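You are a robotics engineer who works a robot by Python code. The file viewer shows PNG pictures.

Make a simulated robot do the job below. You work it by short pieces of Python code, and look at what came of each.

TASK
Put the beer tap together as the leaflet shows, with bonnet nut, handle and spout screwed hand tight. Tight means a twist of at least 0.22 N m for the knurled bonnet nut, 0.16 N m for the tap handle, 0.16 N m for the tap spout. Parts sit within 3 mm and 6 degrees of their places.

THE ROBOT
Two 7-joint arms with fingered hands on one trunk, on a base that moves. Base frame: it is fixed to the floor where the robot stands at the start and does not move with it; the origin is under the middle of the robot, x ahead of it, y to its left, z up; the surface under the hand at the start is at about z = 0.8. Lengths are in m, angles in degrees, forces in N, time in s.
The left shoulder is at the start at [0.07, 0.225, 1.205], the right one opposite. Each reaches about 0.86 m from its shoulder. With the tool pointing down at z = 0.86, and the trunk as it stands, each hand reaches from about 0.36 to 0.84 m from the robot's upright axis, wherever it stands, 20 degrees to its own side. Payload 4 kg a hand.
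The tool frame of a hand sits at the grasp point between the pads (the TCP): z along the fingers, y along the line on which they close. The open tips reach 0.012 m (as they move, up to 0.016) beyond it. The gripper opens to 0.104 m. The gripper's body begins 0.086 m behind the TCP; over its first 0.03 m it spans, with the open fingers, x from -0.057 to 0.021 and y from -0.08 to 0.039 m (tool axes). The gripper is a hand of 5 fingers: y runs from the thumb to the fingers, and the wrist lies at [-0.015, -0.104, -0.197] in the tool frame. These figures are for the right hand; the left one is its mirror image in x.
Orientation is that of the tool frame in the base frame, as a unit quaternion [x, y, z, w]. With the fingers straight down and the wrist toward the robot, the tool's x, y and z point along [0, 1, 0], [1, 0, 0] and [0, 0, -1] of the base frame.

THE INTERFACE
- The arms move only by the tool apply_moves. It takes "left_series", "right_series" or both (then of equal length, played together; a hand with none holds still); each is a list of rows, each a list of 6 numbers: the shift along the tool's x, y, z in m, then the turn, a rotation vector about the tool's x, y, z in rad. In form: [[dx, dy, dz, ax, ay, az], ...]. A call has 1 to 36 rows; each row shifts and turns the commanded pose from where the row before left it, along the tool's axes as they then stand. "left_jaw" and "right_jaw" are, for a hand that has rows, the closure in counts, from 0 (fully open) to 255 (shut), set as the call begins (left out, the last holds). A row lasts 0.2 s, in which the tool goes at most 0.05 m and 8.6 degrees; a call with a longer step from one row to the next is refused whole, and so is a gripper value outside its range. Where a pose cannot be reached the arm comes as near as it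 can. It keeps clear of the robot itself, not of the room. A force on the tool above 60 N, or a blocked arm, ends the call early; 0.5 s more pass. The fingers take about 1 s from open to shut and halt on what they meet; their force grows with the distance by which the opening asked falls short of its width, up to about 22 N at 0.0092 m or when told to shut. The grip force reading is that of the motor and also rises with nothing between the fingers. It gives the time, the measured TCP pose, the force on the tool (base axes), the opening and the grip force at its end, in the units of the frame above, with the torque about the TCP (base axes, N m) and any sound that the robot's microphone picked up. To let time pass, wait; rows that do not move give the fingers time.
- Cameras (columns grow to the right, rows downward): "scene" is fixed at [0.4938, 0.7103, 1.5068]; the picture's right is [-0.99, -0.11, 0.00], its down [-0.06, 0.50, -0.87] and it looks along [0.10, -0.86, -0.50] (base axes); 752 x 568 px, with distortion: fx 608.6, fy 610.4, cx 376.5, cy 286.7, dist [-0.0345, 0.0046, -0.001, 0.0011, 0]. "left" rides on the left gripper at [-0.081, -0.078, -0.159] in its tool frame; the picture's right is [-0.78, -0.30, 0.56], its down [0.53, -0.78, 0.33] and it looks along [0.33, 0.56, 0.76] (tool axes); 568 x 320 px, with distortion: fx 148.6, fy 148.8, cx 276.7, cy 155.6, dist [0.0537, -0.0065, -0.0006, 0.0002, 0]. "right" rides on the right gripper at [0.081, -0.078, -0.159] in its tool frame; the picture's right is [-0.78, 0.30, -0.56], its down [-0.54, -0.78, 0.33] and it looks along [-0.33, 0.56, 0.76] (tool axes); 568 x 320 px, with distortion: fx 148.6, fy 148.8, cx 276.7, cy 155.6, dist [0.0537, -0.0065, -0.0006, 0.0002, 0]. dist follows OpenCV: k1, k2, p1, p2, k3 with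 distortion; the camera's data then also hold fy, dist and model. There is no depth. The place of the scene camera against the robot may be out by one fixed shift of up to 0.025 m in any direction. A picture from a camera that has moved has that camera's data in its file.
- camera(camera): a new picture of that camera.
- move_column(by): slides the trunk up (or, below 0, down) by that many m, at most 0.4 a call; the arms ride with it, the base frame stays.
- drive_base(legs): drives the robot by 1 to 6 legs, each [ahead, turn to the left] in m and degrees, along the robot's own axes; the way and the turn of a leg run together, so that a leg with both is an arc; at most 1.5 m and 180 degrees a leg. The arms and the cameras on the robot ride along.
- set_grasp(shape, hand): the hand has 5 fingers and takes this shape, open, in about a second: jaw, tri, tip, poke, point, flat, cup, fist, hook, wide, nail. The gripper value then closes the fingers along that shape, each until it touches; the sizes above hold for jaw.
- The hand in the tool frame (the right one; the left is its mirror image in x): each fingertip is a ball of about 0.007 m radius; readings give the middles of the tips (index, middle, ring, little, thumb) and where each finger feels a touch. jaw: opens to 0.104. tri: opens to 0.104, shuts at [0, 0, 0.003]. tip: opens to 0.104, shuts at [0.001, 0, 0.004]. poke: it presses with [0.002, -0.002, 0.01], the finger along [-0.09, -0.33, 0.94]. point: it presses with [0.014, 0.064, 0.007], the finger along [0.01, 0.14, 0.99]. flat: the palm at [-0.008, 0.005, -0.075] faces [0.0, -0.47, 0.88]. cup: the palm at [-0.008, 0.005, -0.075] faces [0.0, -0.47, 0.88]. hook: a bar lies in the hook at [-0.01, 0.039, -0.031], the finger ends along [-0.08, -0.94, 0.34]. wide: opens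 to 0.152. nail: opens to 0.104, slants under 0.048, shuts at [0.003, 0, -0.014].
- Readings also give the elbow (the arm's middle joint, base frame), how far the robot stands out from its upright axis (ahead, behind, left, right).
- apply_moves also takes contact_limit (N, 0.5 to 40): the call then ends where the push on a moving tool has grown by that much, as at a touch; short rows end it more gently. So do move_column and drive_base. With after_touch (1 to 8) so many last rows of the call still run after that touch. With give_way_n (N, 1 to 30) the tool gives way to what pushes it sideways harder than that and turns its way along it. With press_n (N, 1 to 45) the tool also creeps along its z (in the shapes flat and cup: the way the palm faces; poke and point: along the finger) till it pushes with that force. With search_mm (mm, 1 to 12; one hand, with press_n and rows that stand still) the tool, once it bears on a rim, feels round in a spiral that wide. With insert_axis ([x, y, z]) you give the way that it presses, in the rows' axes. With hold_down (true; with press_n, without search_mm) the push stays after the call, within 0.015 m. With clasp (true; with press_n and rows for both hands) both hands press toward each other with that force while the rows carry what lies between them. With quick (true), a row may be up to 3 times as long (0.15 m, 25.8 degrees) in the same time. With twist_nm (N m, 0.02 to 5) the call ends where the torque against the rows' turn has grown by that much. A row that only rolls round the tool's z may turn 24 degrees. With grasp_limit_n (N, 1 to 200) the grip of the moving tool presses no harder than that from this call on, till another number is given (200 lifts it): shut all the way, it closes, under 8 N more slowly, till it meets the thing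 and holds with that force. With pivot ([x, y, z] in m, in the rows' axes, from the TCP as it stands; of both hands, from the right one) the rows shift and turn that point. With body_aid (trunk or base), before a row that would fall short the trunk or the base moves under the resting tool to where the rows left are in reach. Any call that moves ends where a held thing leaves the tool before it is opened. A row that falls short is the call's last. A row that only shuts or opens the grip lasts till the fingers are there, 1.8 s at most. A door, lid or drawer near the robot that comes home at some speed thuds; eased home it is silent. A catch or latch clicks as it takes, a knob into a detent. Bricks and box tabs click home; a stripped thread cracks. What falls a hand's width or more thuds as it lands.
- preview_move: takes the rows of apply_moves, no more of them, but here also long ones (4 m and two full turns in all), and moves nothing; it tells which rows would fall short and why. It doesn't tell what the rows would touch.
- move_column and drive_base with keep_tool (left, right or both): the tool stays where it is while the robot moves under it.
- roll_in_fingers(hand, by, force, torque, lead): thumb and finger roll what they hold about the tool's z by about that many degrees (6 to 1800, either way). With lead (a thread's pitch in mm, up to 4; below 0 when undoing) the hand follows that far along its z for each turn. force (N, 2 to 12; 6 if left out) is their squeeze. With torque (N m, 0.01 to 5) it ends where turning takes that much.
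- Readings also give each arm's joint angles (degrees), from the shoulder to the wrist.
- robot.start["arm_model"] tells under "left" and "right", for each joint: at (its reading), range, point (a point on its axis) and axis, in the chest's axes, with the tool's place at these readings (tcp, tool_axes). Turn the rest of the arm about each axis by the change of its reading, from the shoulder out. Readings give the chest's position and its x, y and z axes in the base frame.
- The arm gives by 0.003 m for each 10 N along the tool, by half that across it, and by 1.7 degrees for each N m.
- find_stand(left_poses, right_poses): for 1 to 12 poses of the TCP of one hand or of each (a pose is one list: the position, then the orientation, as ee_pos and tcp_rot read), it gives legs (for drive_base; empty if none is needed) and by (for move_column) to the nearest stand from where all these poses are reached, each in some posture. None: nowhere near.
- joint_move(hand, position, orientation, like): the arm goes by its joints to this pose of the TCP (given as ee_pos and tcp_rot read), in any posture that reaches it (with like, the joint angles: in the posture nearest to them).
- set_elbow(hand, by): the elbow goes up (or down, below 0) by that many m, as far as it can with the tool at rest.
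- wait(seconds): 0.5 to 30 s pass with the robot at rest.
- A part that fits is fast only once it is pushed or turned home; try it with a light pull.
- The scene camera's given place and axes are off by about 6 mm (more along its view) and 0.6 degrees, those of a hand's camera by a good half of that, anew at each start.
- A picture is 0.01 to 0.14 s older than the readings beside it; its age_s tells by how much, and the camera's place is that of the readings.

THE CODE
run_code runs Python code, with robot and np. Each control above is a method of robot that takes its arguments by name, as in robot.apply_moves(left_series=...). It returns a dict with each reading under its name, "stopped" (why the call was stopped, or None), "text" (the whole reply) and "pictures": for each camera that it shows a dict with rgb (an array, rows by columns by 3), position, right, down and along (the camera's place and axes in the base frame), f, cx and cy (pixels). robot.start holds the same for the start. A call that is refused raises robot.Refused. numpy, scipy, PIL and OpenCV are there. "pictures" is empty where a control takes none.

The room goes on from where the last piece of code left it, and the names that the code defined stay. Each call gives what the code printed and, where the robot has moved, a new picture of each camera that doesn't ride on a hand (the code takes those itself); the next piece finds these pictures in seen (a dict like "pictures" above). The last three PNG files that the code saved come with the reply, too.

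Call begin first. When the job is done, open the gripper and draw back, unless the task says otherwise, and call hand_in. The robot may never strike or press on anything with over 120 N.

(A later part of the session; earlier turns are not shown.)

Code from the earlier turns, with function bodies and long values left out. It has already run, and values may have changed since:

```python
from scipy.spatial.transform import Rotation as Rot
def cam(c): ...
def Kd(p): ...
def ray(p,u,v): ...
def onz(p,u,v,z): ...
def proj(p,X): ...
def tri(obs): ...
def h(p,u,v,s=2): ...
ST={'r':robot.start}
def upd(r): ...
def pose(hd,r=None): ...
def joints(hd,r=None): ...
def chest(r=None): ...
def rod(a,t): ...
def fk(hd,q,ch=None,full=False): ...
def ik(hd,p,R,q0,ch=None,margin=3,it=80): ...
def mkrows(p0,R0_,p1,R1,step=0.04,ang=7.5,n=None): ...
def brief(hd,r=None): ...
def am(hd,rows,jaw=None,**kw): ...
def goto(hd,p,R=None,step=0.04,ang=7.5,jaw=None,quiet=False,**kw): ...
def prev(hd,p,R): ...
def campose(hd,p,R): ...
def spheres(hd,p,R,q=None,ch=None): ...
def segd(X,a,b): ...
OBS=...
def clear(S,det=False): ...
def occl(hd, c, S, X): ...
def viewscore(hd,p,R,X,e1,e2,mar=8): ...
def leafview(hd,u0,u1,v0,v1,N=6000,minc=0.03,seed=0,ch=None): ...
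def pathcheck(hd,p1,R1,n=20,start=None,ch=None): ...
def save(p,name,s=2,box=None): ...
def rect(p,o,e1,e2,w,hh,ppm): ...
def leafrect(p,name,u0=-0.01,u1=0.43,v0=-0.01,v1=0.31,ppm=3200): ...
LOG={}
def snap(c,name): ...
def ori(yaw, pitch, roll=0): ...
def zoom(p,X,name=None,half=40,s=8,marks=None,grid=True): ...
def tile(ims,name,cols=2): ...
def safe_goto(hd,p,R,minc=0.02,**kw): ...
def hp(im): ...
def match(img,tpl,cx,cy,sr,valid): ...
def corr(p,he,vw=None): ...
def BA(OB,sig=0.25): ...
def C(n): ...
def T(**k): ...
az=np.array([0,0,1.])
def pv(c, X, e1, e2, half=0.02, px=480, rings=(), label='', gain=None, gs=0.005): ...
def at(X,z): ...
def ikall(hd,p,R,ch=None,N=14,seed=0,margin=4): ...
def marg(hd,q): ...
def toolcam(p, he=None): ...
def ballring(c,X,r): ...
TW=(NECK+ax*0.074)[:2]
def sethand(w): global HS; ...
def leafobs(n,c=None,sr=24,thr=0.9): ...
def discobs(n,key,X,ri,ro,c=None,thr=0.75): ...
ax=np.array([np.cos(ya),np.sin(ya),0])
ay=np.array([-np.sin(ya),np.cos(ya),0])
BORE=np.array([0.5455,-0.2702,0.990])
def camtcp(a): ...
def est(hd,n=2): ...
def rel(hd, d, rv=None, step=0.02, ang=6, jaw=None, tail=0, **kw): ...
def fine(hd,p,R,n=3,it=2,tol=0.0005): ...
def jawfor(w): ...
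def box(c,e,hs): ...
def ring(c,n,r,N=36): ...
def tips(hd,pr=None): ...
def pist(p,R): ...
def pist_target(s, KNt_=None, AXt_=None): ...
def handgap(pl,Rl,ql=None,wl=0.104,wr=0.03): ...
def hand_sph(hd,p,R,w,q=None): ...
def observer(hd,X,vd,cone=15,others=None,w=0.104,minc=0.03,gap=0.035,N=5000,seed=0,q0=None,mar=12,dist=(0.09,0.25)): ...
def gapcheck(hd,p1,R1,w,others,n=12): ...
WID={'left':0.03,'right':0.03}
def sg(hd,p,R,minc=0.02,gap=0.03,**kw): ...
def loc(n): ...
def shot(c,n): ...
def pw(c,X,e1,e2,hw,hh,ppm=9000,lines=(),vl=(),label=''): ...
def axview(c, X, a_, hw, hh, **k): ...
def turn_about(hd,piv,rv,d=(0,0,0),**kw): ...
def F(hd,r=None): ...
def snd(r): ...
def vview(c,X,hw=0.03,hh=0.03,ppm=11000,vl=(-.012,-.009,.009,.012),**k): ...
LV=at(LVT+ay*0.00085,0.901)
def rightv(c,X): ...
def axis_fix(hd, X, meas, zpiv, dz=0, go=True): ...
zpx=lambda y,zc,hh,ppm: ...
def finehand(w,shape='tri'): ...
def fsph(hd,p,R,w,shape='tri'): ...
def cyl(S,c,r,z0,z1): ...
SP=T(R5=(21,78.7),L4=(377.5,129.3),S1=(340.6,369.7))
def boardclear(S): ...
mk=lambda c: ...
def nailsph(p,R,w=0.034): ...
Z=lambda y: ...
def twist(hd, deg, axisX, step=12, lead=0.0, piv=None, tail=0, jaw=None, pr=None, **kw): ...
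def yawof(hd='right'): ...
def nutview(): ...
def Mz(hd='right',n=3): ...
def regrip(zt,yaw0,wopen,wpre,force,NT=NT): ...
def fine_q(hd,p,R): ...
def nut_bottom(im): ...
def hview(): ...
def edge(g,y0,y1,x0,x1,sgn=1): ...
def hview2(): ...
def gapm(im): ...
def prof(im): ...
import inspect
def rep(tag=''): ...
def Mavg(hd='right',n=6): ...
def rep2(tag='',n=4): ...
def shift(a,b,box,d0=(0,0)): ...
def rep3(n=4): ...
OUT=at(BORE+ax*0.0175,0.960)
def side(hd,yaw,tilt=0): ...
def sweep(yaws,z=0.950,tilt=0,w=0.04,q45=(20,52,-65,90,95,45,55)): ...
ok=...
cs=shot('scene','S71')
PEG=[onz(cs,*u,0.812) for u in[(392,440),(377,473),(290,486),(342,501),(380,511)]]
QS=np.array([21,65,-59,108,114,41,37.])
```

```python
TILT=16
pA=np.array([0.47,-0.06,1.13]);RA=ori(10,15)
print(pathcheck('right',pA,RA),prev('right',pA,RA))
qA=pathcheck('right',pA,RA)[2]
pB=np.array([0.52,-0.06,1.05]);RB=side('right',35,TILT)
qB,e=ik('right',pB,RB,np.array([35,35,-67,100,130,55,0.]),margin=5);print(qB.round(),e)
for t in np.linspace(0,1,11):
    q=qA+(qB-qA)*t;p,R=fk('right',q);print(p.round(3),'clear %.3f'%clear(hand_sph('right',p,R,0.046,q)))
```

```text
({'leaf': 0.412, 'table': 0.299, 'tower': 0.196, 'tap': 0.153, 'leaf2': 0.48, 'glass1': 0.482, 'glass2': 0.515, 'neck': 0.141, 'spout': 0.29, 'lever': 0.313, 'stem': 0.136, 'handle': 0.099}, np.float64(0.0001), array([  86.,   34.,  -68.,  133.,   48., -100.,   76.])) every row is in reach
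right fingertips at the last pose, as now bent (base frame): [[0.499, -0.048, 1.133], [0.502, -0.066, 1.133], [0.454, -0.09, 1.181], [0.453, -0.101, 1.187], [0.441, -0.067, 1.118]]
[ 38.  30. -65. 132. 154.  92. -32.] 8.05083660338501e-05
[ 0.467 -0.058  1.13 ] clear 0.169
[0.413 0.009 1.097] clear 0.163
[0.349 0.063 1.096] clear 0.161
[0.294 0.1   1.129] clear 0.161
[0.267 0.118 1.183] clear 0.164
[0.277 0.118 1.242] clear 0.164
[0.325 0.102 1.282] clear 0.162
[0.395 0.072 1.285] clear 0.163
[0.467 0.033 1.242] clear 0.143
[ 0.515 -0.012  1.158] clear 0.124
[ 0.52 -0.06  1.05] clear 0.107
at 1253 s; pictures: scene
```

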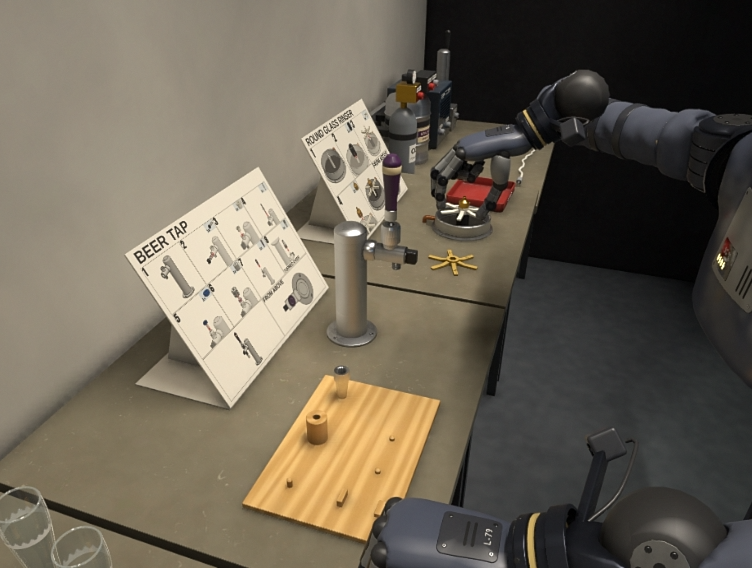

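```python
pA=np.array([0.50,-0.08,1.10]);RA=ori(30,30)
print(pathcheck('right',pA,RA))
qA=pathcheck('right',pA,RA)[2]
pB=np.array([0.56,0.0,1.04]);RB=side('right',50,TILT)
qB,e=ik('right',pB,RB,np.array([35,35,-67,100,130,55,0.]),margin=5);print(qB.round(),e)
LS=hand_sph('left',*pose('left'),0.03,joints('left'))
def gp(S,O): return (np.linalg.norm(S[:,None,:3]-O[None,:,:3],axis=2)-S[:,None,3]-O[None,:,3]).min()
for t in np.linspace(0,1,11):
    q=qA+(qB-qA)*t;p,R=fk('right',q);S=hand_sph('right',p,R,0.046,q);print(p.round(3),'clear %.3f gap %.3f'%(clear(S),gp(S,LS)),'off line %.3f'%segd(p[None],pA,pB)[0])
```

```text
({'leaf': 0.386, 'table': 0.262, 'tower': 0.194, 'tap': 0.151, 'leaf2': 0.477, 'glass1': 0.471, 'glass2': 0.499, 'neck': 0.139, 'spout': 0.255, 'lever': 0.286, 'stem': 0.134, 'handle': 0.097}, np.float64(0.0001), array([ 71.,  54., -67., 136.,  33., -60.,  59.]))
[ 19.  12. -40. 121. 159.  62. -63.] 0.0048720108073118905
[ 0.501 -0.08   1.106] clear 0.134 gap 0.371 off line 0.006
[ 0.454 -0.013  1.093] clear 0.171 gap 0.309 off line 0.077
[0.407 0.039 1.107] clear 0.168 gap 0.246 off line 0.149
[0.372 0.074 1.144] clear 0.168 gap 0.209 off line 0.204
[0.36  0.088 1.192] clear 0.165 gap 0.209 off line 0.237
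[0.376 0.084 1.237] clear 0.141 gap 0.225 off line 0.247
[0.416 0.066 1.262] clear 0.115 gap 0.244 off line 0.234
[0.471 0.04  1.256] clear 0.090 gap 0.273 off line 0.199
[0.524 0.016 1.211] clear 0.067 gap 0.303 off line 0.148
[0.558 0.002 1.134] clear 0.048 gap 0.328 off line 0.081
[0.559 0.002 1.039] clear 0.032 gap 0.333 off line 0.002
at 1253 s; pictures: none, as the robot has not moved
```

```python
cands=[]
for pB in([0.56,-0.06,0.99],[0.60,-0.04,1.0],[0.54,-0.10,0.97],[0.58,-0.08,0.97]):
  for y in(30,45,60):
    for tl in(0,16):
      RB=side('right',y,tl);pB=np.array(pB)
      for qB in ikall('right',pB,RB,N=6,margin=8):
        if qB[5]<5 or qB[4]<0: continue
        o=[];c=[]
        for t in np.linspace(0,1,9):
            q=qA+(qB-qA)*t;p,R=fk('right',q);c.append(clear(hand_sph('right',p,R,0.046,q)));o.append(segd(p[None],pA,pB)[0])
        cands.append((round(max(o),3),round(min(c),3),round(marg('right',qB)),pB,y,tl,qB.round()))
for c in sorted(cands,key=lambda c:c[0])[:14]: print(c)
```

```text
(np.float64(0.142), np.float64(0.048), 37, array([ 0.58, -0.08,  0.97]), 60, 0, array([  60.,   47., -100.,  107.,  127.,   50.,   31.]))
(np.float64(0.148), np.float64(0.041), 30, array([ 0.54, -0.1 ,  0.97]), 60, 0, array([  58.,   53., -103.,  114.,  124.,   53.,   31.]))
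(np.float64(0.151), np.float64(0.043), 11, array([ 0.58, -0.08,  0.97]), 60, 16, array([  67.,   49., -100.,  114.,  153.,   47.,    4.]))
(np.float64(0.154), np.float64(0.076), 28, array([ 0.6 , -0.04,  1.  ]), 60, 0, array([ 62.,  41., -97., 106., 136.,  50.,  23.]))
(np.float64(0.158), np.float64(0.041), 15, array([ 0.54, -0.1 ,  0.97]), 60, 16, array([  65.,   56., -102.,  121.,  149.,   49.,    5.]))
(np.float64(0.159), np.float64(0.07), 31, array([ 0.56, -0.06,  0.99]), 60, 0, array([ 59.,  47., -99., 113., 132.,  53.,  24.]))
(np.float64(0.163), np.float64(0.067), 28, array([ 0.58, -0.08,  0.97]), 45, 0, array([ 52.,  41., -94., 110., 136.,  68.,  17.]))
(np.float64(0.169), np.float64(0.055), 27, array([ 0.54, -0.1 ,  0.97]), 45, 0, array([ 50.,  46., -96., 117., 132.,  71.,  18.]))
(np.float64(0.169), np.float64(0.068), 8, array([ 0.58, -0.08,  0.97]), 45, 16, array([ 46.,  42., -78., 116., 156.,  65., -13.]))
(np.float64(0.178), np.float64(0.09), 22, array([ 0.6 , -0.04,  1.  ]), 45, 0, array([ 54.,  35., -90., 108., 142.,  69.,  10.]))
(np.float64(0.181), np.float64(0.082), 27, array([ 0.58, -0.08,  0.97]), 30, 0, array([ 46.,  32., -87., 108., 137.,  85.,   8.]))
(np.float64(0.182), np.float64(0.086), 26, array([ 0.56, -0.06,  0.99]), 45, 0, array([ 52.,  40., -93., 115., 138.,  72.,  12.]))
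(np.float64(0.182), np.float64(0.054), 10, array([ 0.54, -0.1 ,  0.97]), 45, 16, array([ 55.,  48., -94., 124., 154.,  71.,  -3.]))
(np.float64(0.186), np.float64(0.071), 8, array([ 0.56, -0.06,  0.99]), 60, 16, array([  81.,   45., -117.,  119.,  156.,   56.,   12.]))
at 1253 s; pictures: none, as the robot has not moved
```

```python
def quat(R): return [float(x) for x in Rot.from_matrix(R).as_quat()]
ok=sg('right',pA,RA)
if ok:
    upd(robot.set_grasp(shape='tip',hand='right'));am('right',[[0]*6]*3,jaw=jawfor(0.045))
    try:
        r=upd(robot.joint_move(hand='right',position=[0.60,-0.04,1.0],orientation=quat(side('right',60,0)),like=[62,41,-97,106,136,50,23]));print(snd(r));brief('right')
    except robot.Refused as e: print('refused',e)
print(ST['r']['right_fingertips'])
cr=shot('right','R72');save(LOG['R72'],'a.png',2.5)
```

```text
right t 1254.8 pos [ 0.5    -0.0804  1.099 ] F [0.2, 0.6, -0.6] M [0.0, -0.01, 0.02] w 0.0465 gf 0.0 q [69.6, 54.1, -66.5, 136.3, 32.9, -60.6, 58.6] stop None
   err mm [ 0.  -0.4 -1. ] deg 0.39
[]
right t 1260.2 pos [ 0.5995 -0.0394  0.9986] F [-0.1, 0.2, 0.7] M [-0.01, 0.01, -0.01] w 0.047 gf 0.1 q [58.6, 41.6, -93.3, 106.2, 135.1, 48.5, 21.5] stop None
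[[-0.0001, 0.0299, 0.0041], [-0.0091, -0.0037, -0.0468], [-0.0253, -0.0069, -0.0556], [-0.0379, -0.007, -0.0611], [-0.0003, -0.0314, 0.0031]]
at 1260 s; pictures: scene, a.png
```

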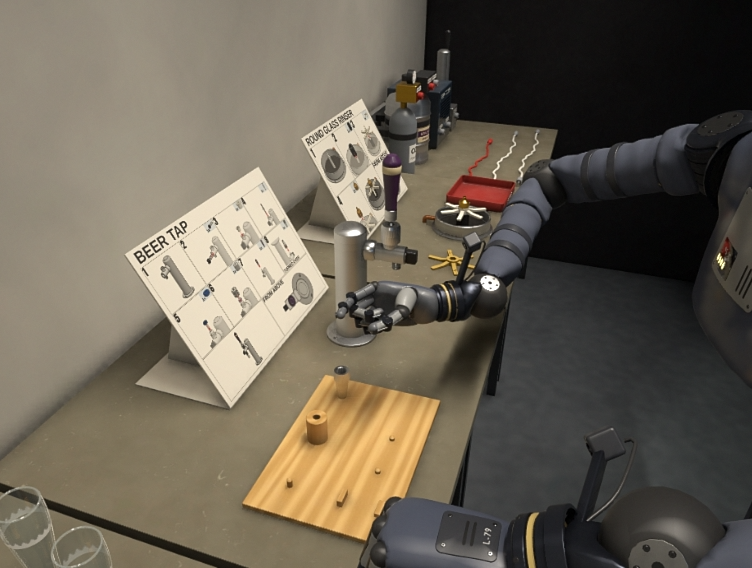

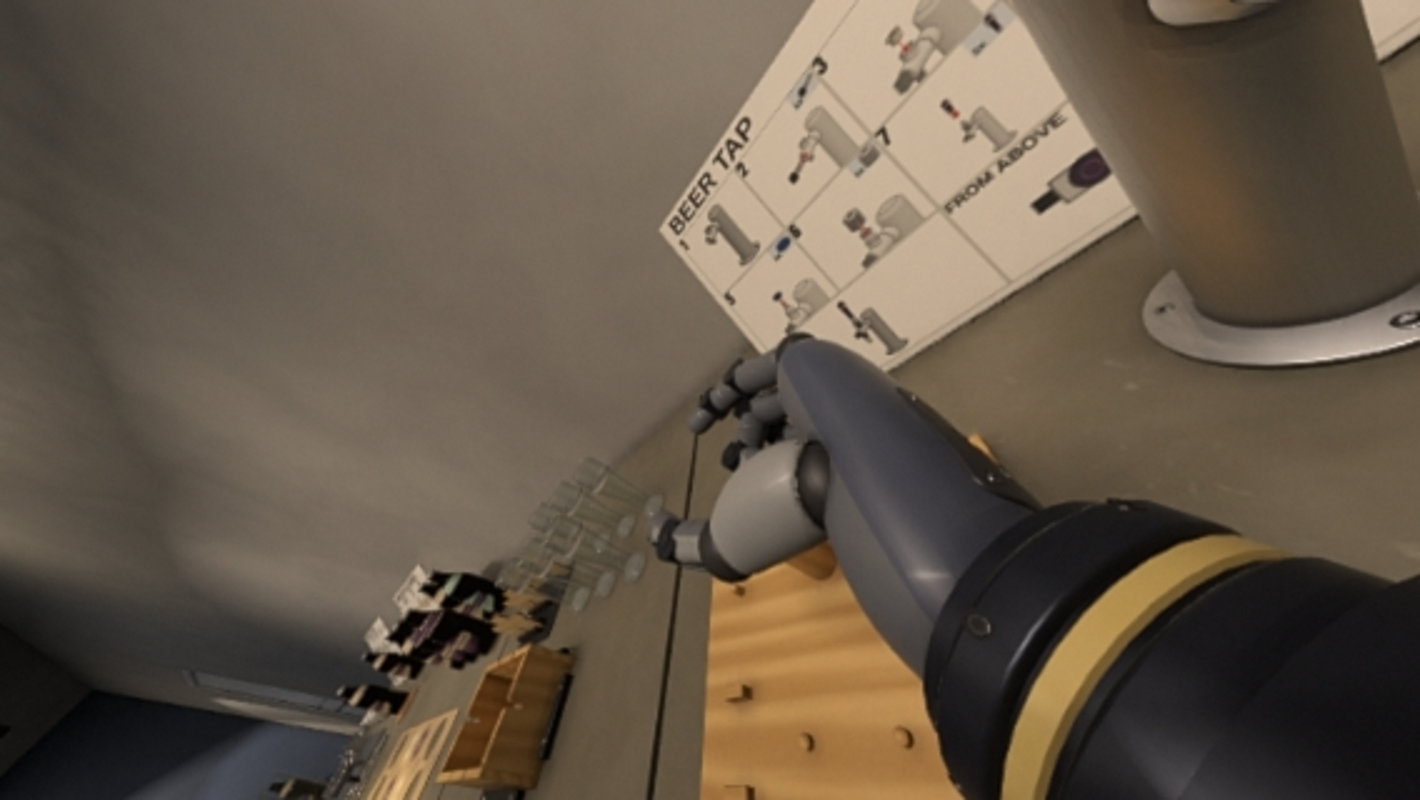

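```python
YP=30;RP=side('right',YP,TILT);GT=np.array([0,0,0.0035])
pG=at(SP,0.855)-RP@GT
dirP=np.array([np.cos(np.radians(YP)),np.sin(np.radians(YP)),0])
ok=sg('right',pG-dirP*0.05+az*0.09,RP,quiet=True) and sg('right',pG-dirP*0.045+az*0.015,RP,minc=-0.005,step=0.02,contact_limit=6)
q,e=ik('right',pG,RP,joints('right'));OT=np.vstack([hand_sph('right',pG,RP,0.045,q),hand_sph('right',*pose('right'),0.045,joints('right'))])
XS=np.array([at(SP,z)+ax*s for z in(0.81,0.89) for s in(-0.025,0.025)])
VS=observer('left',XS,np.array([-0.35,1,0.35]),cone=18,others=OT,w=0.03,minc=0.03,gap=0.04,N=4000,seed=1,dist=(0.10,0.25))
```

```text
right t 1265.1 pos [ 0.5922 -0.1153  0.8707] F [0.0, 0.0, -0.6] M [0.03, 0.0, -0.01] w 0.047 gf 0.0 q [49.6, 34.3, -96.0, 100.3, 149.6, 79.6, 8.3] stop None
   err mm [-1.699  -0.0029 -0.2647] deg 0.22
res 1.78 p [ 0.7613 -0.1271  0.9075] z [ 0.77 -0.35 -0.53] y [-0.21 -0.93  0.31] cam [-0.0467  0.0733  0.0544] q [ 63. -13. -31.  14. -73.  38.  32.]
at 1265 s; pictures: scene
```

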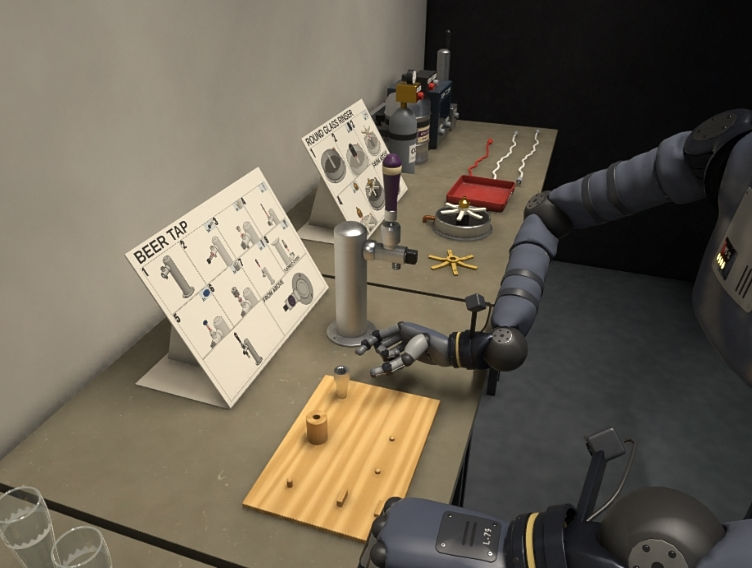

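```python
cr=shot('right','R73');cs=shot('scene','S73')
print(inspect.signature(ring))
def circ(X,r,z,n=40):
    t=np.linspace(0,2*np.pi,n,endpoint=False);return at(X,z)+r*np.c_[np.cos(t),np.sin(t),0*t]
mk=[circ(SP,0.013,0.865),circ(SP,0.013,0.847),circ(SP,0.0085,0.81)]
tile([zoom(cr,at(SP,0.845),half=32,s=10,marks=mk,grid=False),zoom(cs,at(SP,0.84),half=32,s=10,marks=mk,grid=False),zoom(cr,at(SP,0.845),half=32,s=10,grid=False),zoom(cs,at(SP,0.84),half=32,s=10,grid=False)],'a.png',2)
save(LOG['R73'],'b.png',2.5)
```

```text
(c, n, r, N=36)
at 1265 s; pictures: a.png, b.png
```

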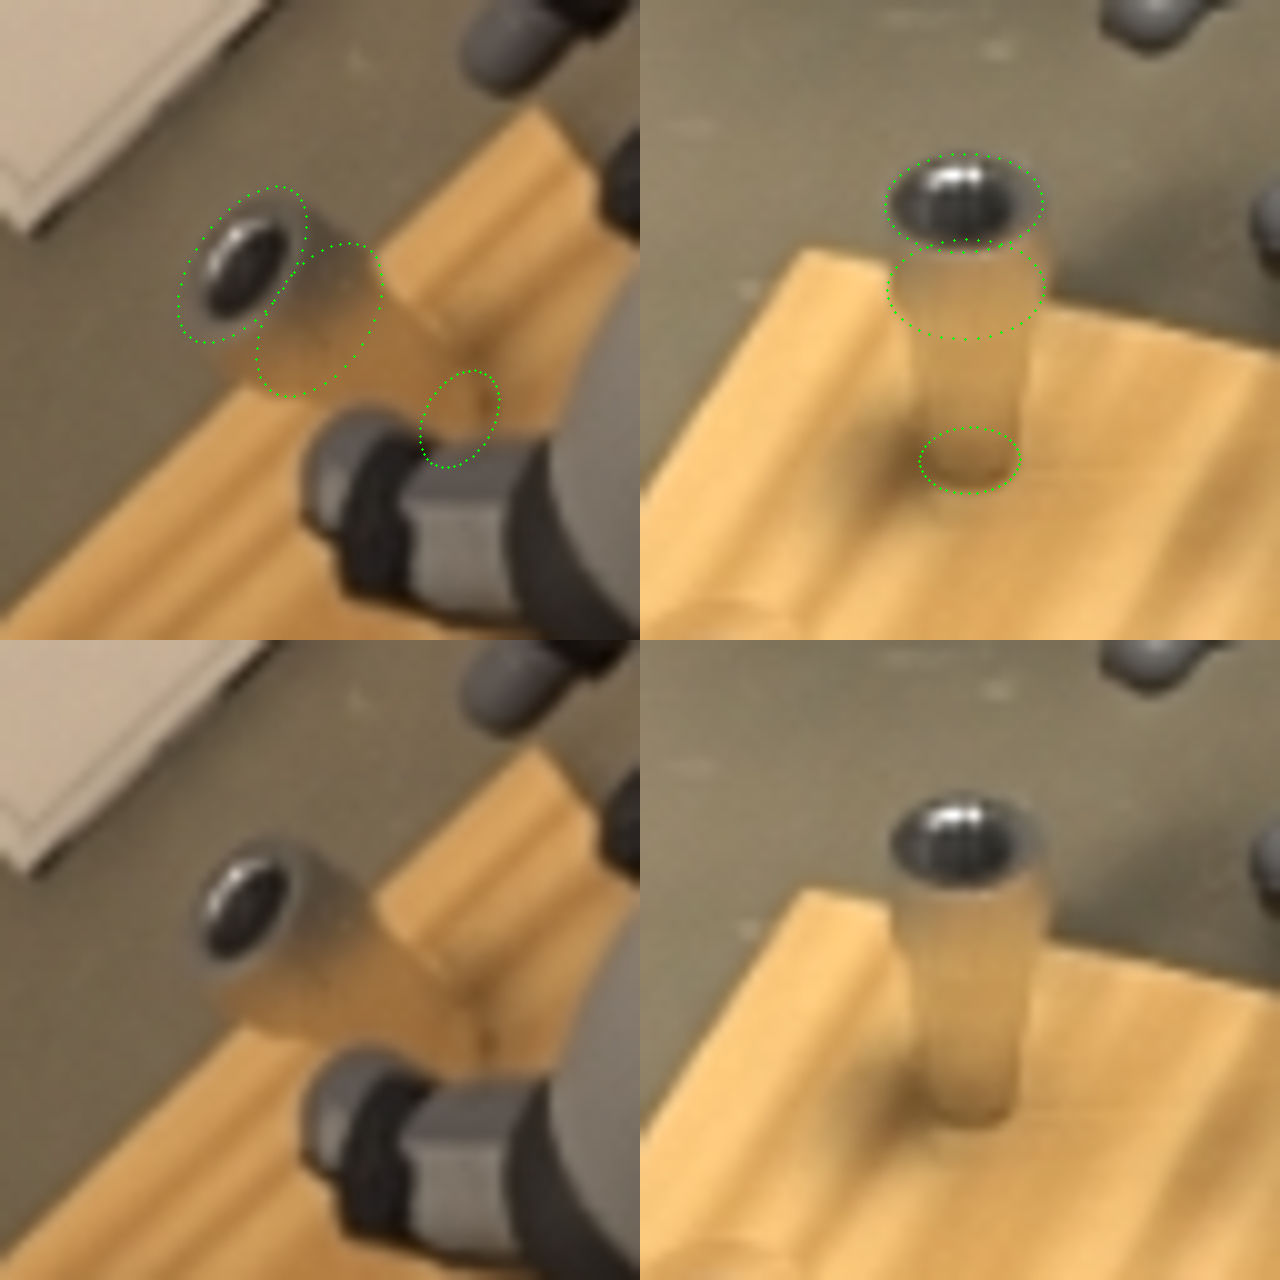

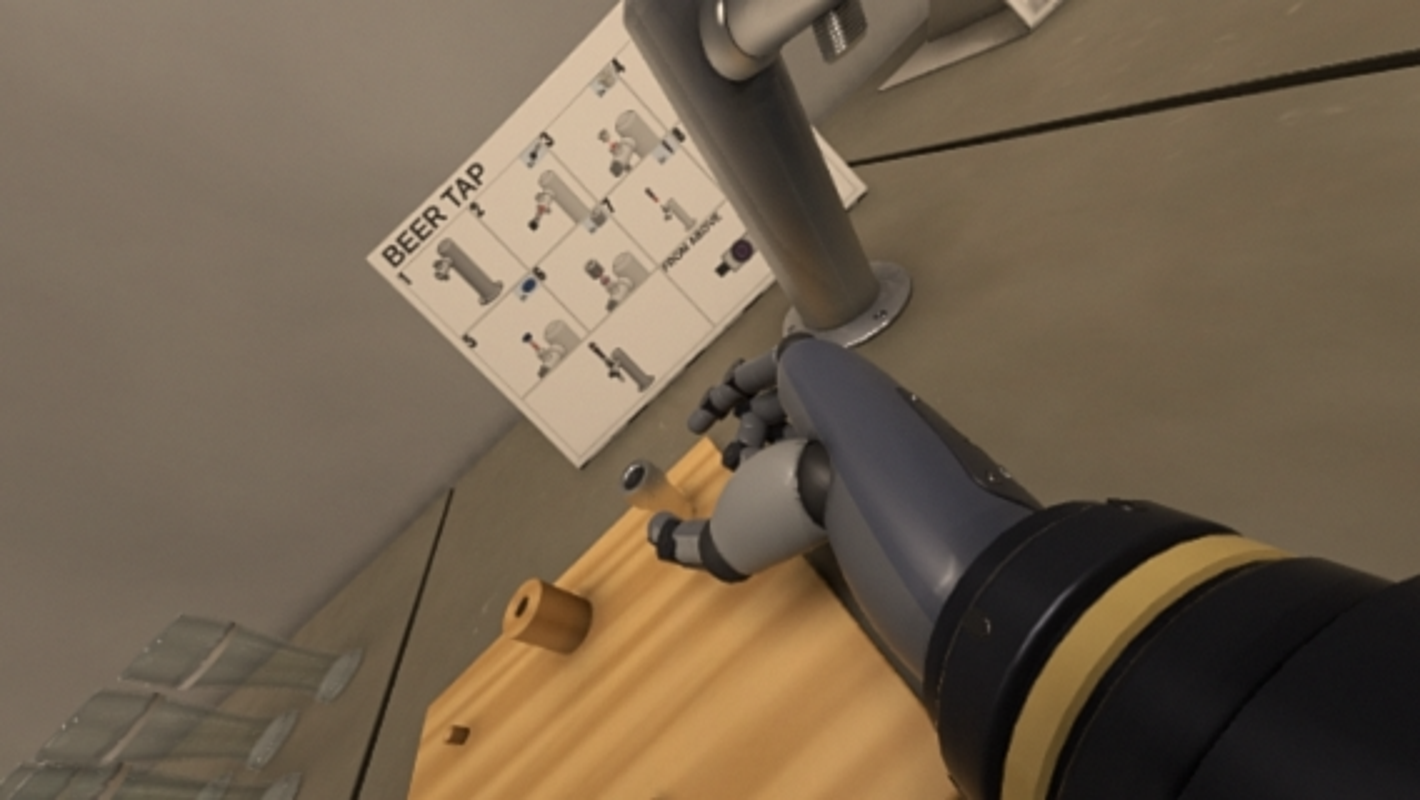

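```python
SP2=at(SP,0.855)+np.array([-0.0004,0.0001,0]);pG=SP2-RP@GT
r=goto('right',pG-dirP*0.02+az*0.001,RP,step=0.008,contact_limit=3)
if not r['stopped']:
    fine('right',pG-dirP*0.02+az*0.001,RP)
    r=rel('right',dirP*0.02-az*0.001,step=0.005,contact_limit=2.5);print(snd(r))
    fine('right',pG,RP)
cr=shot('right','R74');cs=shot('scene','S74');print(F('right'),tips('right')[[0,4]]-SP2)
mk=[circ(SP2,0.013,0.865),circ(SP2,0.013,0.847)]
tile([zoom(cr,at(SP,0.85),half=40,s=8,marks=mk,grid=False),zoom(cs,at(SP,0.84)-dirP*0.025,half=40,s=8,marks=mk,grid=False)],'a.png',2)
```

```text
right t 1266.6 pos [ 0.6175 -0.1025  0.8572] F [-0.8, 0.3, 0.1] M [0.01, 0.0, 0.0] w 0.047 gf 0.1 q [49.5, 30.3, -95.0, 93.1, 149.9, 76.4, 9.2] stop None
   err mm [2.3504 0.1971 0.2353] deg 0.22
fine: left over (table axes) mm [-0.06 -1.21 -0.98] deg [ 0.22 -0.33 -0.  ]
[]
fine: left over (table axes) mm [-0.14 -0.91 -0.36] deg [0.09 0.17 0.02]
[-0.08  0.13  0.2 ] [[ 0.0154 -0.0249  0.0011]
 [-0.0162  0.0276  0.001 ]]
at 1276 s; pictures: scene, a.png
```

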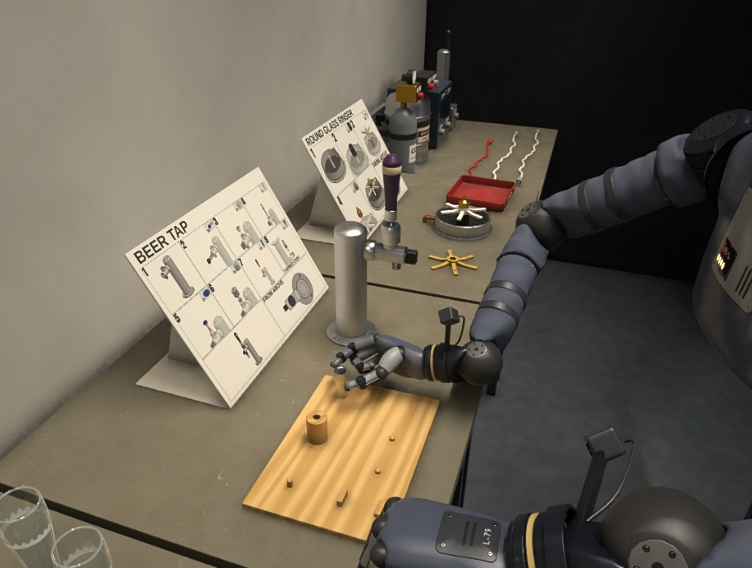

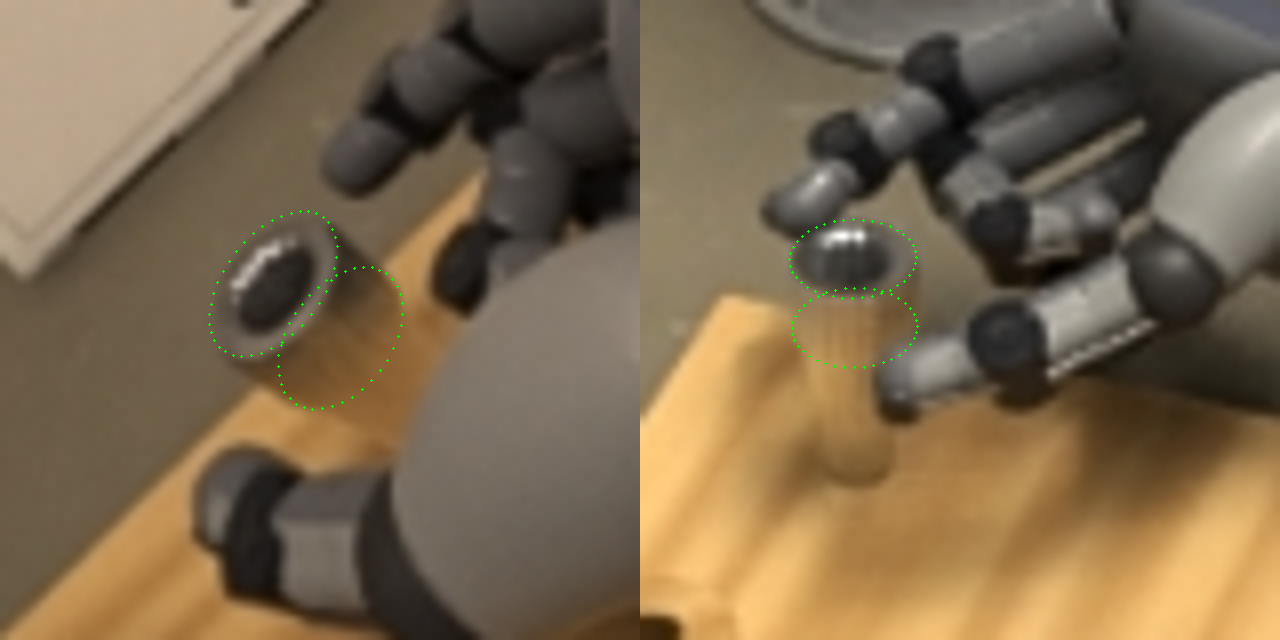

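```python
rel('right',-ay*0.0013-az*0.0003)
am('right',[[0]*6]*3,jaw=jawfor(0.032))
p_,R_=est('right',3);T_=np.array(ST['r']['right_fingertips'])@R_.T+p_;print('tips mid, tool axes mm',(RP.T@(T_[[0,4]].mean(0)-SP2)*1e3).round(1),ST['r']['right_grip_width'],ST['r'].get('right_touch'))
d=RP.T@(T_[[0,4]].mean(0)-SP2)
if np.abs(d).max()<0.0015:
    r=am('right',[[0]*6]*8,jaw=255,grasp_limit_n=5);print(r['right_grip_width'],r['right_grip_force'],r.get('right_touch'),F('right'))
    r=am('right',[[0]*6]*5,jaw=255,grasp_limit_n=13);print(r['right_grip_width'],r['right_grip_force'],r.get('right_touch'),F('right'),r['right_fingertips'])
cr=shot('right','R75');cs=shot('scene','S75')
tile([zoom(cr,at(SP,0.85),half=40,s=8,marks=mk,grid=False),zoom(cs,at(SP,0.84)-dirP*0.025,half=40,s=8,marks=mk,grid=False)],'a.png',2)
```

```text
tips mid, tool axes mm [0.5 0.4 0.9] 0.0337 None
0.0233 5.2 [[0.0012, 0.014, 0.0059], None, None, None, [0.0005, -0.0133, 0.0039]] [-0.37  0.32  0.08]
0.0233 12.8 [[0.0005, 0.013, 0.0037], None, None, None, [0.0008, -0.0132, 0.0036]] [-0.65  0.72 -0.05] [[0.0005, 0.0182, 0.0042], [-0.0091, -0.0014, -0.0588], [-0.0252, -0.0034, -0.0651], [-0.0369, -0.0056, -0.0699], [0.0005, -0.0183, 0.0028]]
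at 1283 s; pictures: scene, a.png
```

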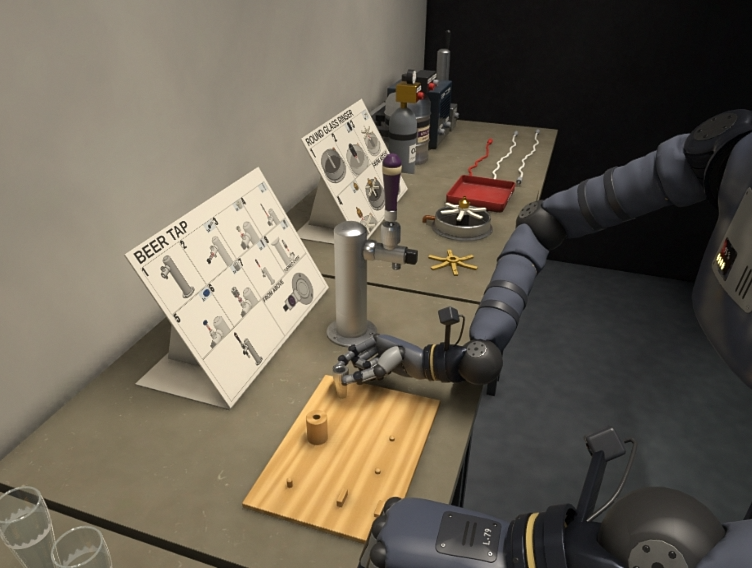

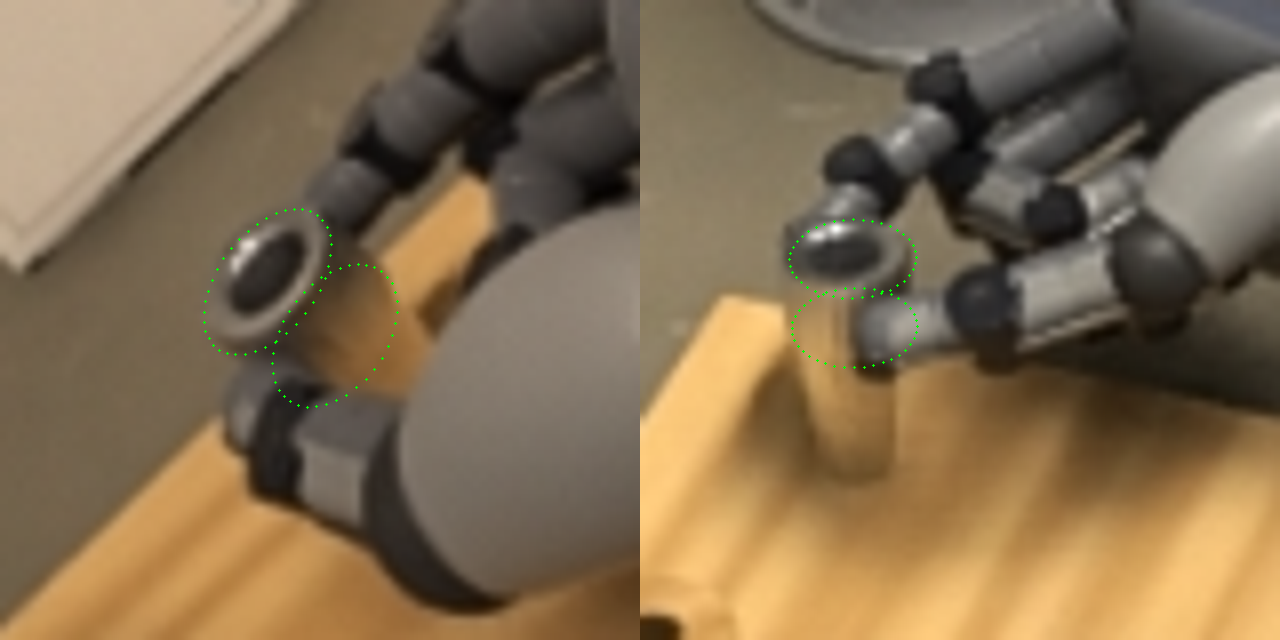

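```python
r=rel('right',az*0.012,step=0.003,contact_limit=4);print(snd(r),F('right'),r['right_grip_width'])
if not r['stopped']:
    r=rel('right',az*0.028,step=0.005,contact_limit=4);print(snd(r),F('right'),r['right_grip_width'],r.get('right_touch'))
cr=shot('right','R76');cs=shot('scene','S76');p,R=pose('right');Xg=p+R@GT
mk=[circ(Xg,0.013,Xg[2]+0.010),circ(Xg,0.013,Xg[2]-0.008),circ(Xg,0.0085,Xg[2]-0.045)]
tile([zoom(cr,Xg,half=40,s=8,marks=mk,grid=False),zoom(cs,Xg-az*0.03,half=40,s=8,marks=mk,grid=False)],'a.png',2)
```

```text
[] [-0.11  0.49 -0.5 ] 0.0235
[] [ 0.41 -0.01 -0.5 ] 0.0235 [[-0.0002, 0.0137, 0.0042], None, None, None, [0.0015, -0.0124, 0.0041]]
at 1286 s; pictures: scene, a.png
```

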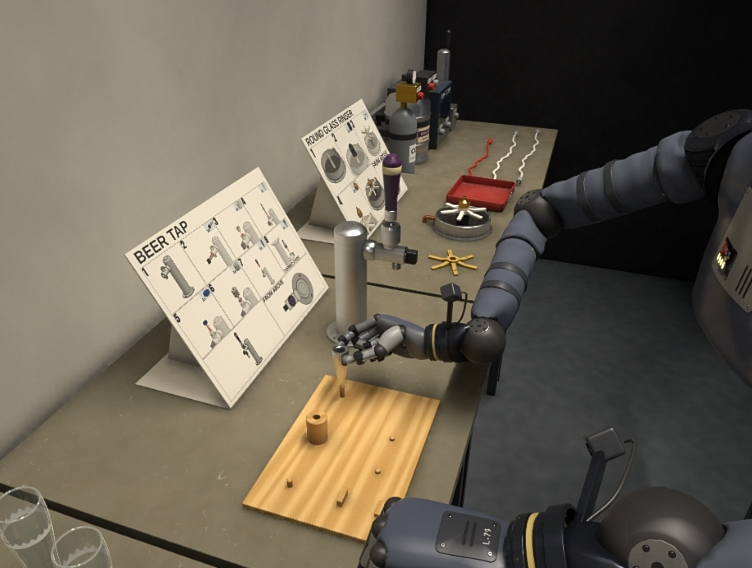

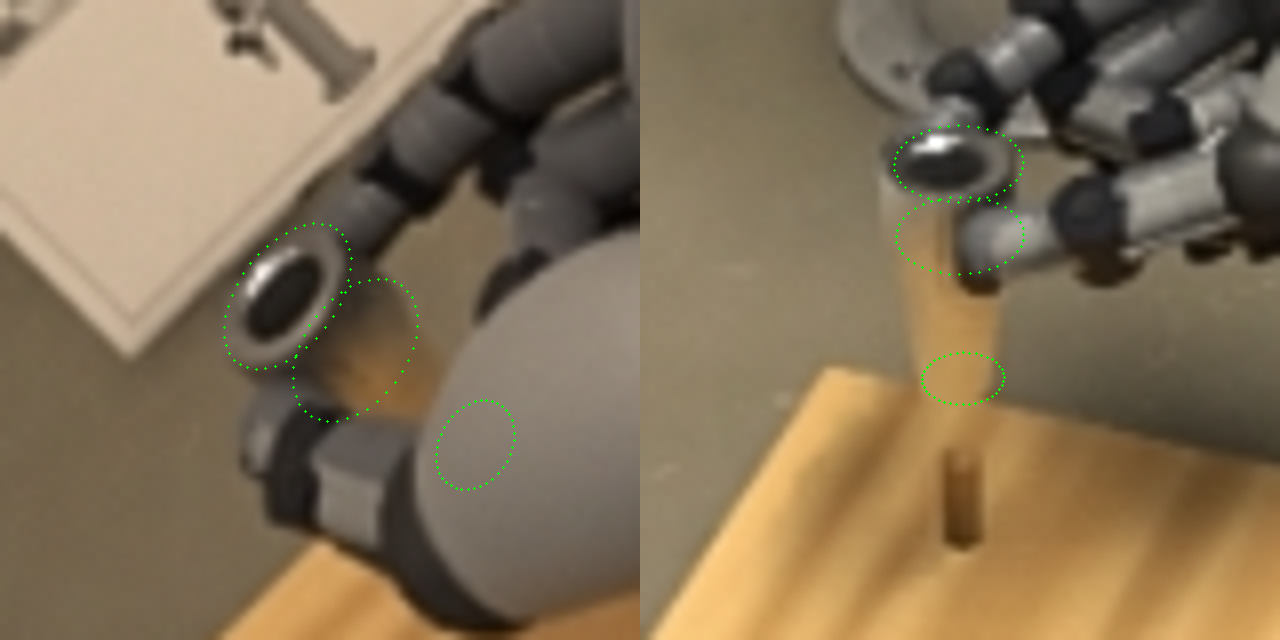

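```python
def tapclear(p,R,w,shape='tip',hd='right'):
    S=fsph(hd,p,R,w,shape)
    return dict(tower=round(cyl(S,TW,0.0275,0.8,1.04)*1e3,1),body=round((segd(S[:,:3],BORE,BORE+ax*0.08)-0.0155-S[:,3]).min()*1e3,1),knob=round((segd(S[:,:3],BORE,BORE-ax*0.02)-0.011-S[:,3]).min()*1e3,1),table=round((S[:,2]-S[:,3]-0.81).min()*1e3))
def pathfine(p1,R1,w,shape='tip',hd='right',start=None):
    p0,R0_=start or pose(hd);rv=Rot.from_matrix(R0_.T@R1).as_rotvec();m={}
    for t in np.linspace(0,1,13):
        for k,v in tapclear(p0+(p1-p0)*t,R0_@Rot.from_rotvec(rv*t).as_matrix(),w,shape,hd).items(): m[k]=float(min(m.get(k,999),v))
    return m
OBS.pop('spout',None);WID['right']=0.026
R1=side('right',20,TILT);p1=at(OUT+ay*0.07-ax*0.01,0.930)-R1@GT
R2=side('right',10,TILT);p2=at(OUT,0.935)-R2@GT
print(pathfine(p1,R1,0.026),pathfine(p2,R2,0.026,start=(p1,R1)),prev('right',p1,R1)[:60])
r=goto('right',p1,R1,step=0.015,contact_limit=4)
print(prev('right',p2,R2)[:200])
if not r['stopped']: r=goto('right',p2,R2,step=0.01,contact_limit=3)
print(r['right_grip_width'],r.get('right_touch'))
cr=shot('right','R77');save(LOG['R77'],'a.png',2.5)
```

```text
{'tower': 63.9, 'body': 16.0, 'knob': 10.9, 'table': 48.0} {'tower': 45.1, 'body': 12.9, 'knob': 10.0, 'table': 82.0} every row is in reach
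right fingertips at the last pose, as 
right t 1291.5 pos [ 0.5662 -0.2031  0.9314] F [0.3, 0.1, -1.4] M [-0.01, 0.02, 0.01] w 0.0235 gf 13.1 q [51.4, 47.4, -92.6, 116.6, 155.0, 89.6, 5.2] stop None
   err mm [1.2721 1.5726 0.4353] deg 0.26
every row is in reach
right fingertips at the last pose, as now bent (base frame): [[0.566, -0.293, 0.935], [0.5, -0.284, 0.943], [0.489, -0.284, 0.929], [0.481, -0.283, 0.919], [0.558, -0.258, 0.935]
right t 1294.7 pos [ 0.5592 -0.2751  0.936 ] F [-0.1, 0.7, -0.2] M [-0.01, -0.01, 0.0] w 0.0235 gf 13.4 q [49.9, 53.1, -90.1, 117.5, 157.2, 93.9, 8.0] stop None
   err mm [-0.0652 -0.4983  0.0353] deg 0.13
0.0235 [[0.0007, 0.0131, 0.0049], None, None, None, [0.0009, -0.0125, 0.0041]]
at 1295 s; pictures: scene, a.png
```

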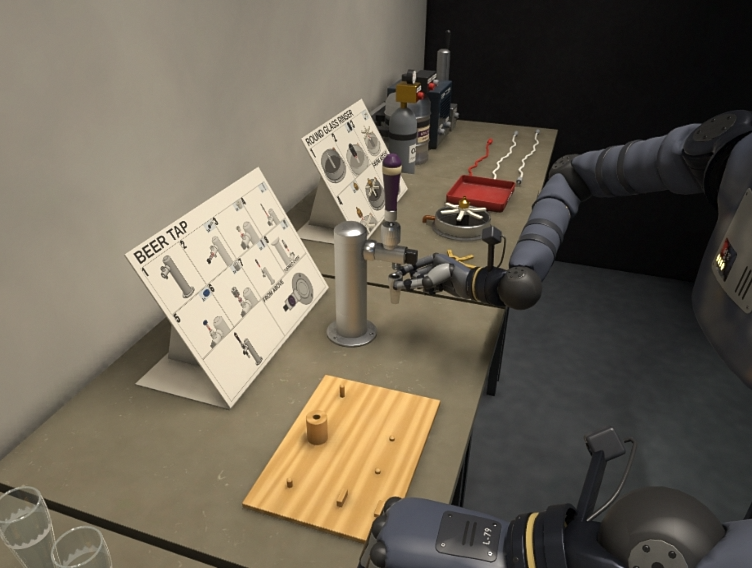

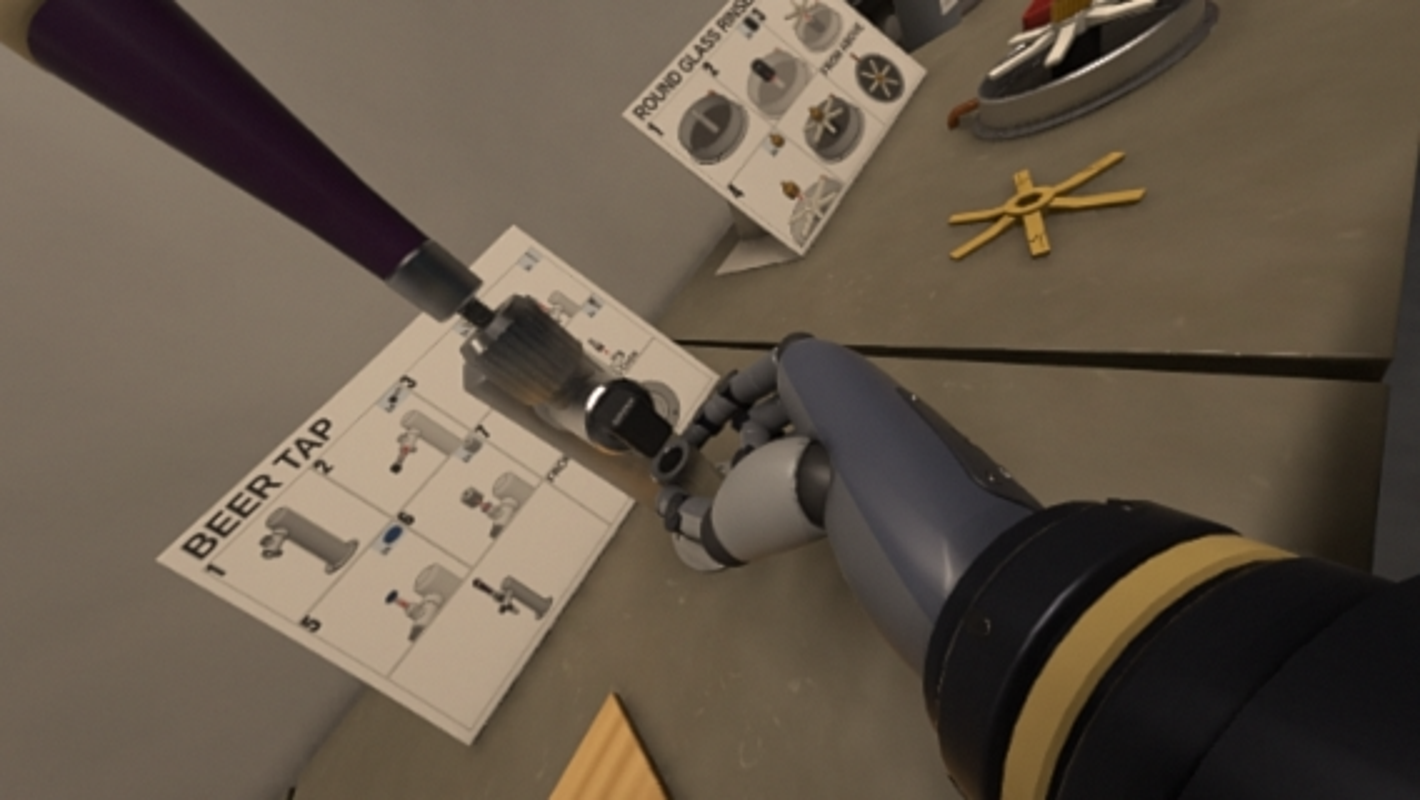

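```python
def sweep2(yaws,z,tilt,w):
    L=[];q=joints('right')
    for y in yaws:
        R=side('right',y,tilt);p=at(OUT,z)-R@GT;q,e=ik('right',p,R,q,margin=3);L.append(hand_sph('right',p,R,w,q));print(y,q.round(),round(e,4))
    return np.vstack(L)
SW=sweep2([10,0,-5,10,25,40,55,70,80],0.95,TILT,0.04)
XO=np.array([at(OUT,z)+ax*s for z in(0.895,0.978) for s in(-0.016,0.016)])
VOs=[observer('left',XO,ay+az*0.05-ax*0.1,cone=22,others=SW,w=0.03,minc=0.028,gap=0.028,N=5000,seed=s,dist=(0.08,0.25),q0=np.array([57,-14,-53,35,-5,35,6.])) for s in(1,2,3,4)]
```

```text
10 [ 51.  54. -89. 119. 159.  95.   6.] 0.0
0 [ 50.  47. -87. 116. 161. 107.   6.] 0.0
-5 [ 49.  43. -83. 114. 161. 112.   4.] 0.0
10 [ 49.  54. -87. 119. 158.  94.   5.] 0.0
25 [ 50.  64. -90. 121. 153.  73.   8.] 0.0
40 [ 52.  71. -91. 118. 145.  50.  13.] 0.0
55 [ 52.  75. -88. 111. 126.  28.  30.] 0.0002
70 [ 53.  75. -86. 100.  65.  17.  87.] 0.0001
80 [  67.   72. -102.   92.   36.   27.  118.] 0.0
res 1.5 p [ 0.7071 -0.2328  0.9506] z [ 0.58 -0.65 -0.5 ] y [ 0.24 -0.45  0.86] cam [-0.0567  0.1195  0.0182] q [ 59. -13. -71.  28.  25.  25.  21.]
res 1.68 p [ 0.7073 -0.2264  0.9001] z [ 0.41 -0.7  -0.58] y [ 0.65 -0.23  0.73] cam [-0.0489  0.1143  0.0291] q [ 60. -15. -88.  23.  61.  21.  29.]
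res 1.23 p [ 0.684  -0.2206  1.0382] z [ 0.7  -0.7  -0.13] y [-0.42 -0.56  0.72] cam [-0.042   0.1664  0.0117] q [ 59.  -7. -62.  38.  -2.  40.   6.]
res 1.7 p [ 0.7058 -0.2251  0.9003] z [ 0.43 -0.71 -0.55] y [ 0.65 -0.17  0.74] cam [-0.0526  0.1117  0.0256] q [ 58. -15. -81.  25.  60.  21.  23.]
at 1295 s; pictures: none, as the robot has not moved
```

```python
VO=VOs[0];zl=VO[2][:,2]
WP=[(np.array([0.58,0.15,1.06]),Rot.from_matrix([pose('left')[1],VO[2]]).mean().as_matrix()),(VO[1]+np.array([-0.05,0.17,0.06]),VO[2]),(VO[1]+np.array([-0.02,0.06,0.015]),VO[2]),(VO[1],VO[2])]
for p,R in WP:
    ok=sg('left',p,R,minc=0.022,gap=0.025,step=0.03,contact_limit=6)
    if not ok or ST['r']['stopped']: break
cl=shot('left','L78');save(LOG['L78'],'a.png',2.5)
```

```text
left t 1305.5 pos [0.5792 0.1516 1.0597] F [0.4, 0.1, 0.6] M [0.02, -0.02, -0.03] w 0.0001 gf 0.1 q [65.7, 65.1, -77.5, 120.7, 4.6, -24.2, 74.9] stop None
   err mm [-0.8  1.6 -0.3] deg 0.29
left t 1315.2 pos [ 0.6565 -0.0658  1.0087] F [0.6, -1.1, 0.4] M [-0.01, -0.04, -0.01] w 0.0001 gf 0.0 q [46.8, 22.2, -57.4, 82.4, -25.3, 5.8, 69.1] stop None
   err mm [-0.6329 -2.9525 -1.9099] deg 0.33
left t 1320.4 pos [ 0.6883 -0.1705  0.9656] F [0.1, 0.1, 0.6] M [0.03, -0.02, -0.01] w 0.0001 gf 0.1 q [45.1, -1.9, -47.2, 55.4, -34.2, 15.7, 59.5] stop None
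   err mm [ 1.1671  2.3475 -0.0099] deg 0.53
left t 1323.7 pos [ 0.7064 -0.233   0.9515] F [0.2, -1.2, -0.6] M [-0.04, -0.03, 0.03] w 0.0001 gf 0.0 q [52.5, -16.8, -42.2, 28.7, -23.0, 24.1, 40.8] stop None
   err mm [-0.7329 -0.1525  0.8901] deg 0.13
at 1324 s; pictures: scene, a.png
```

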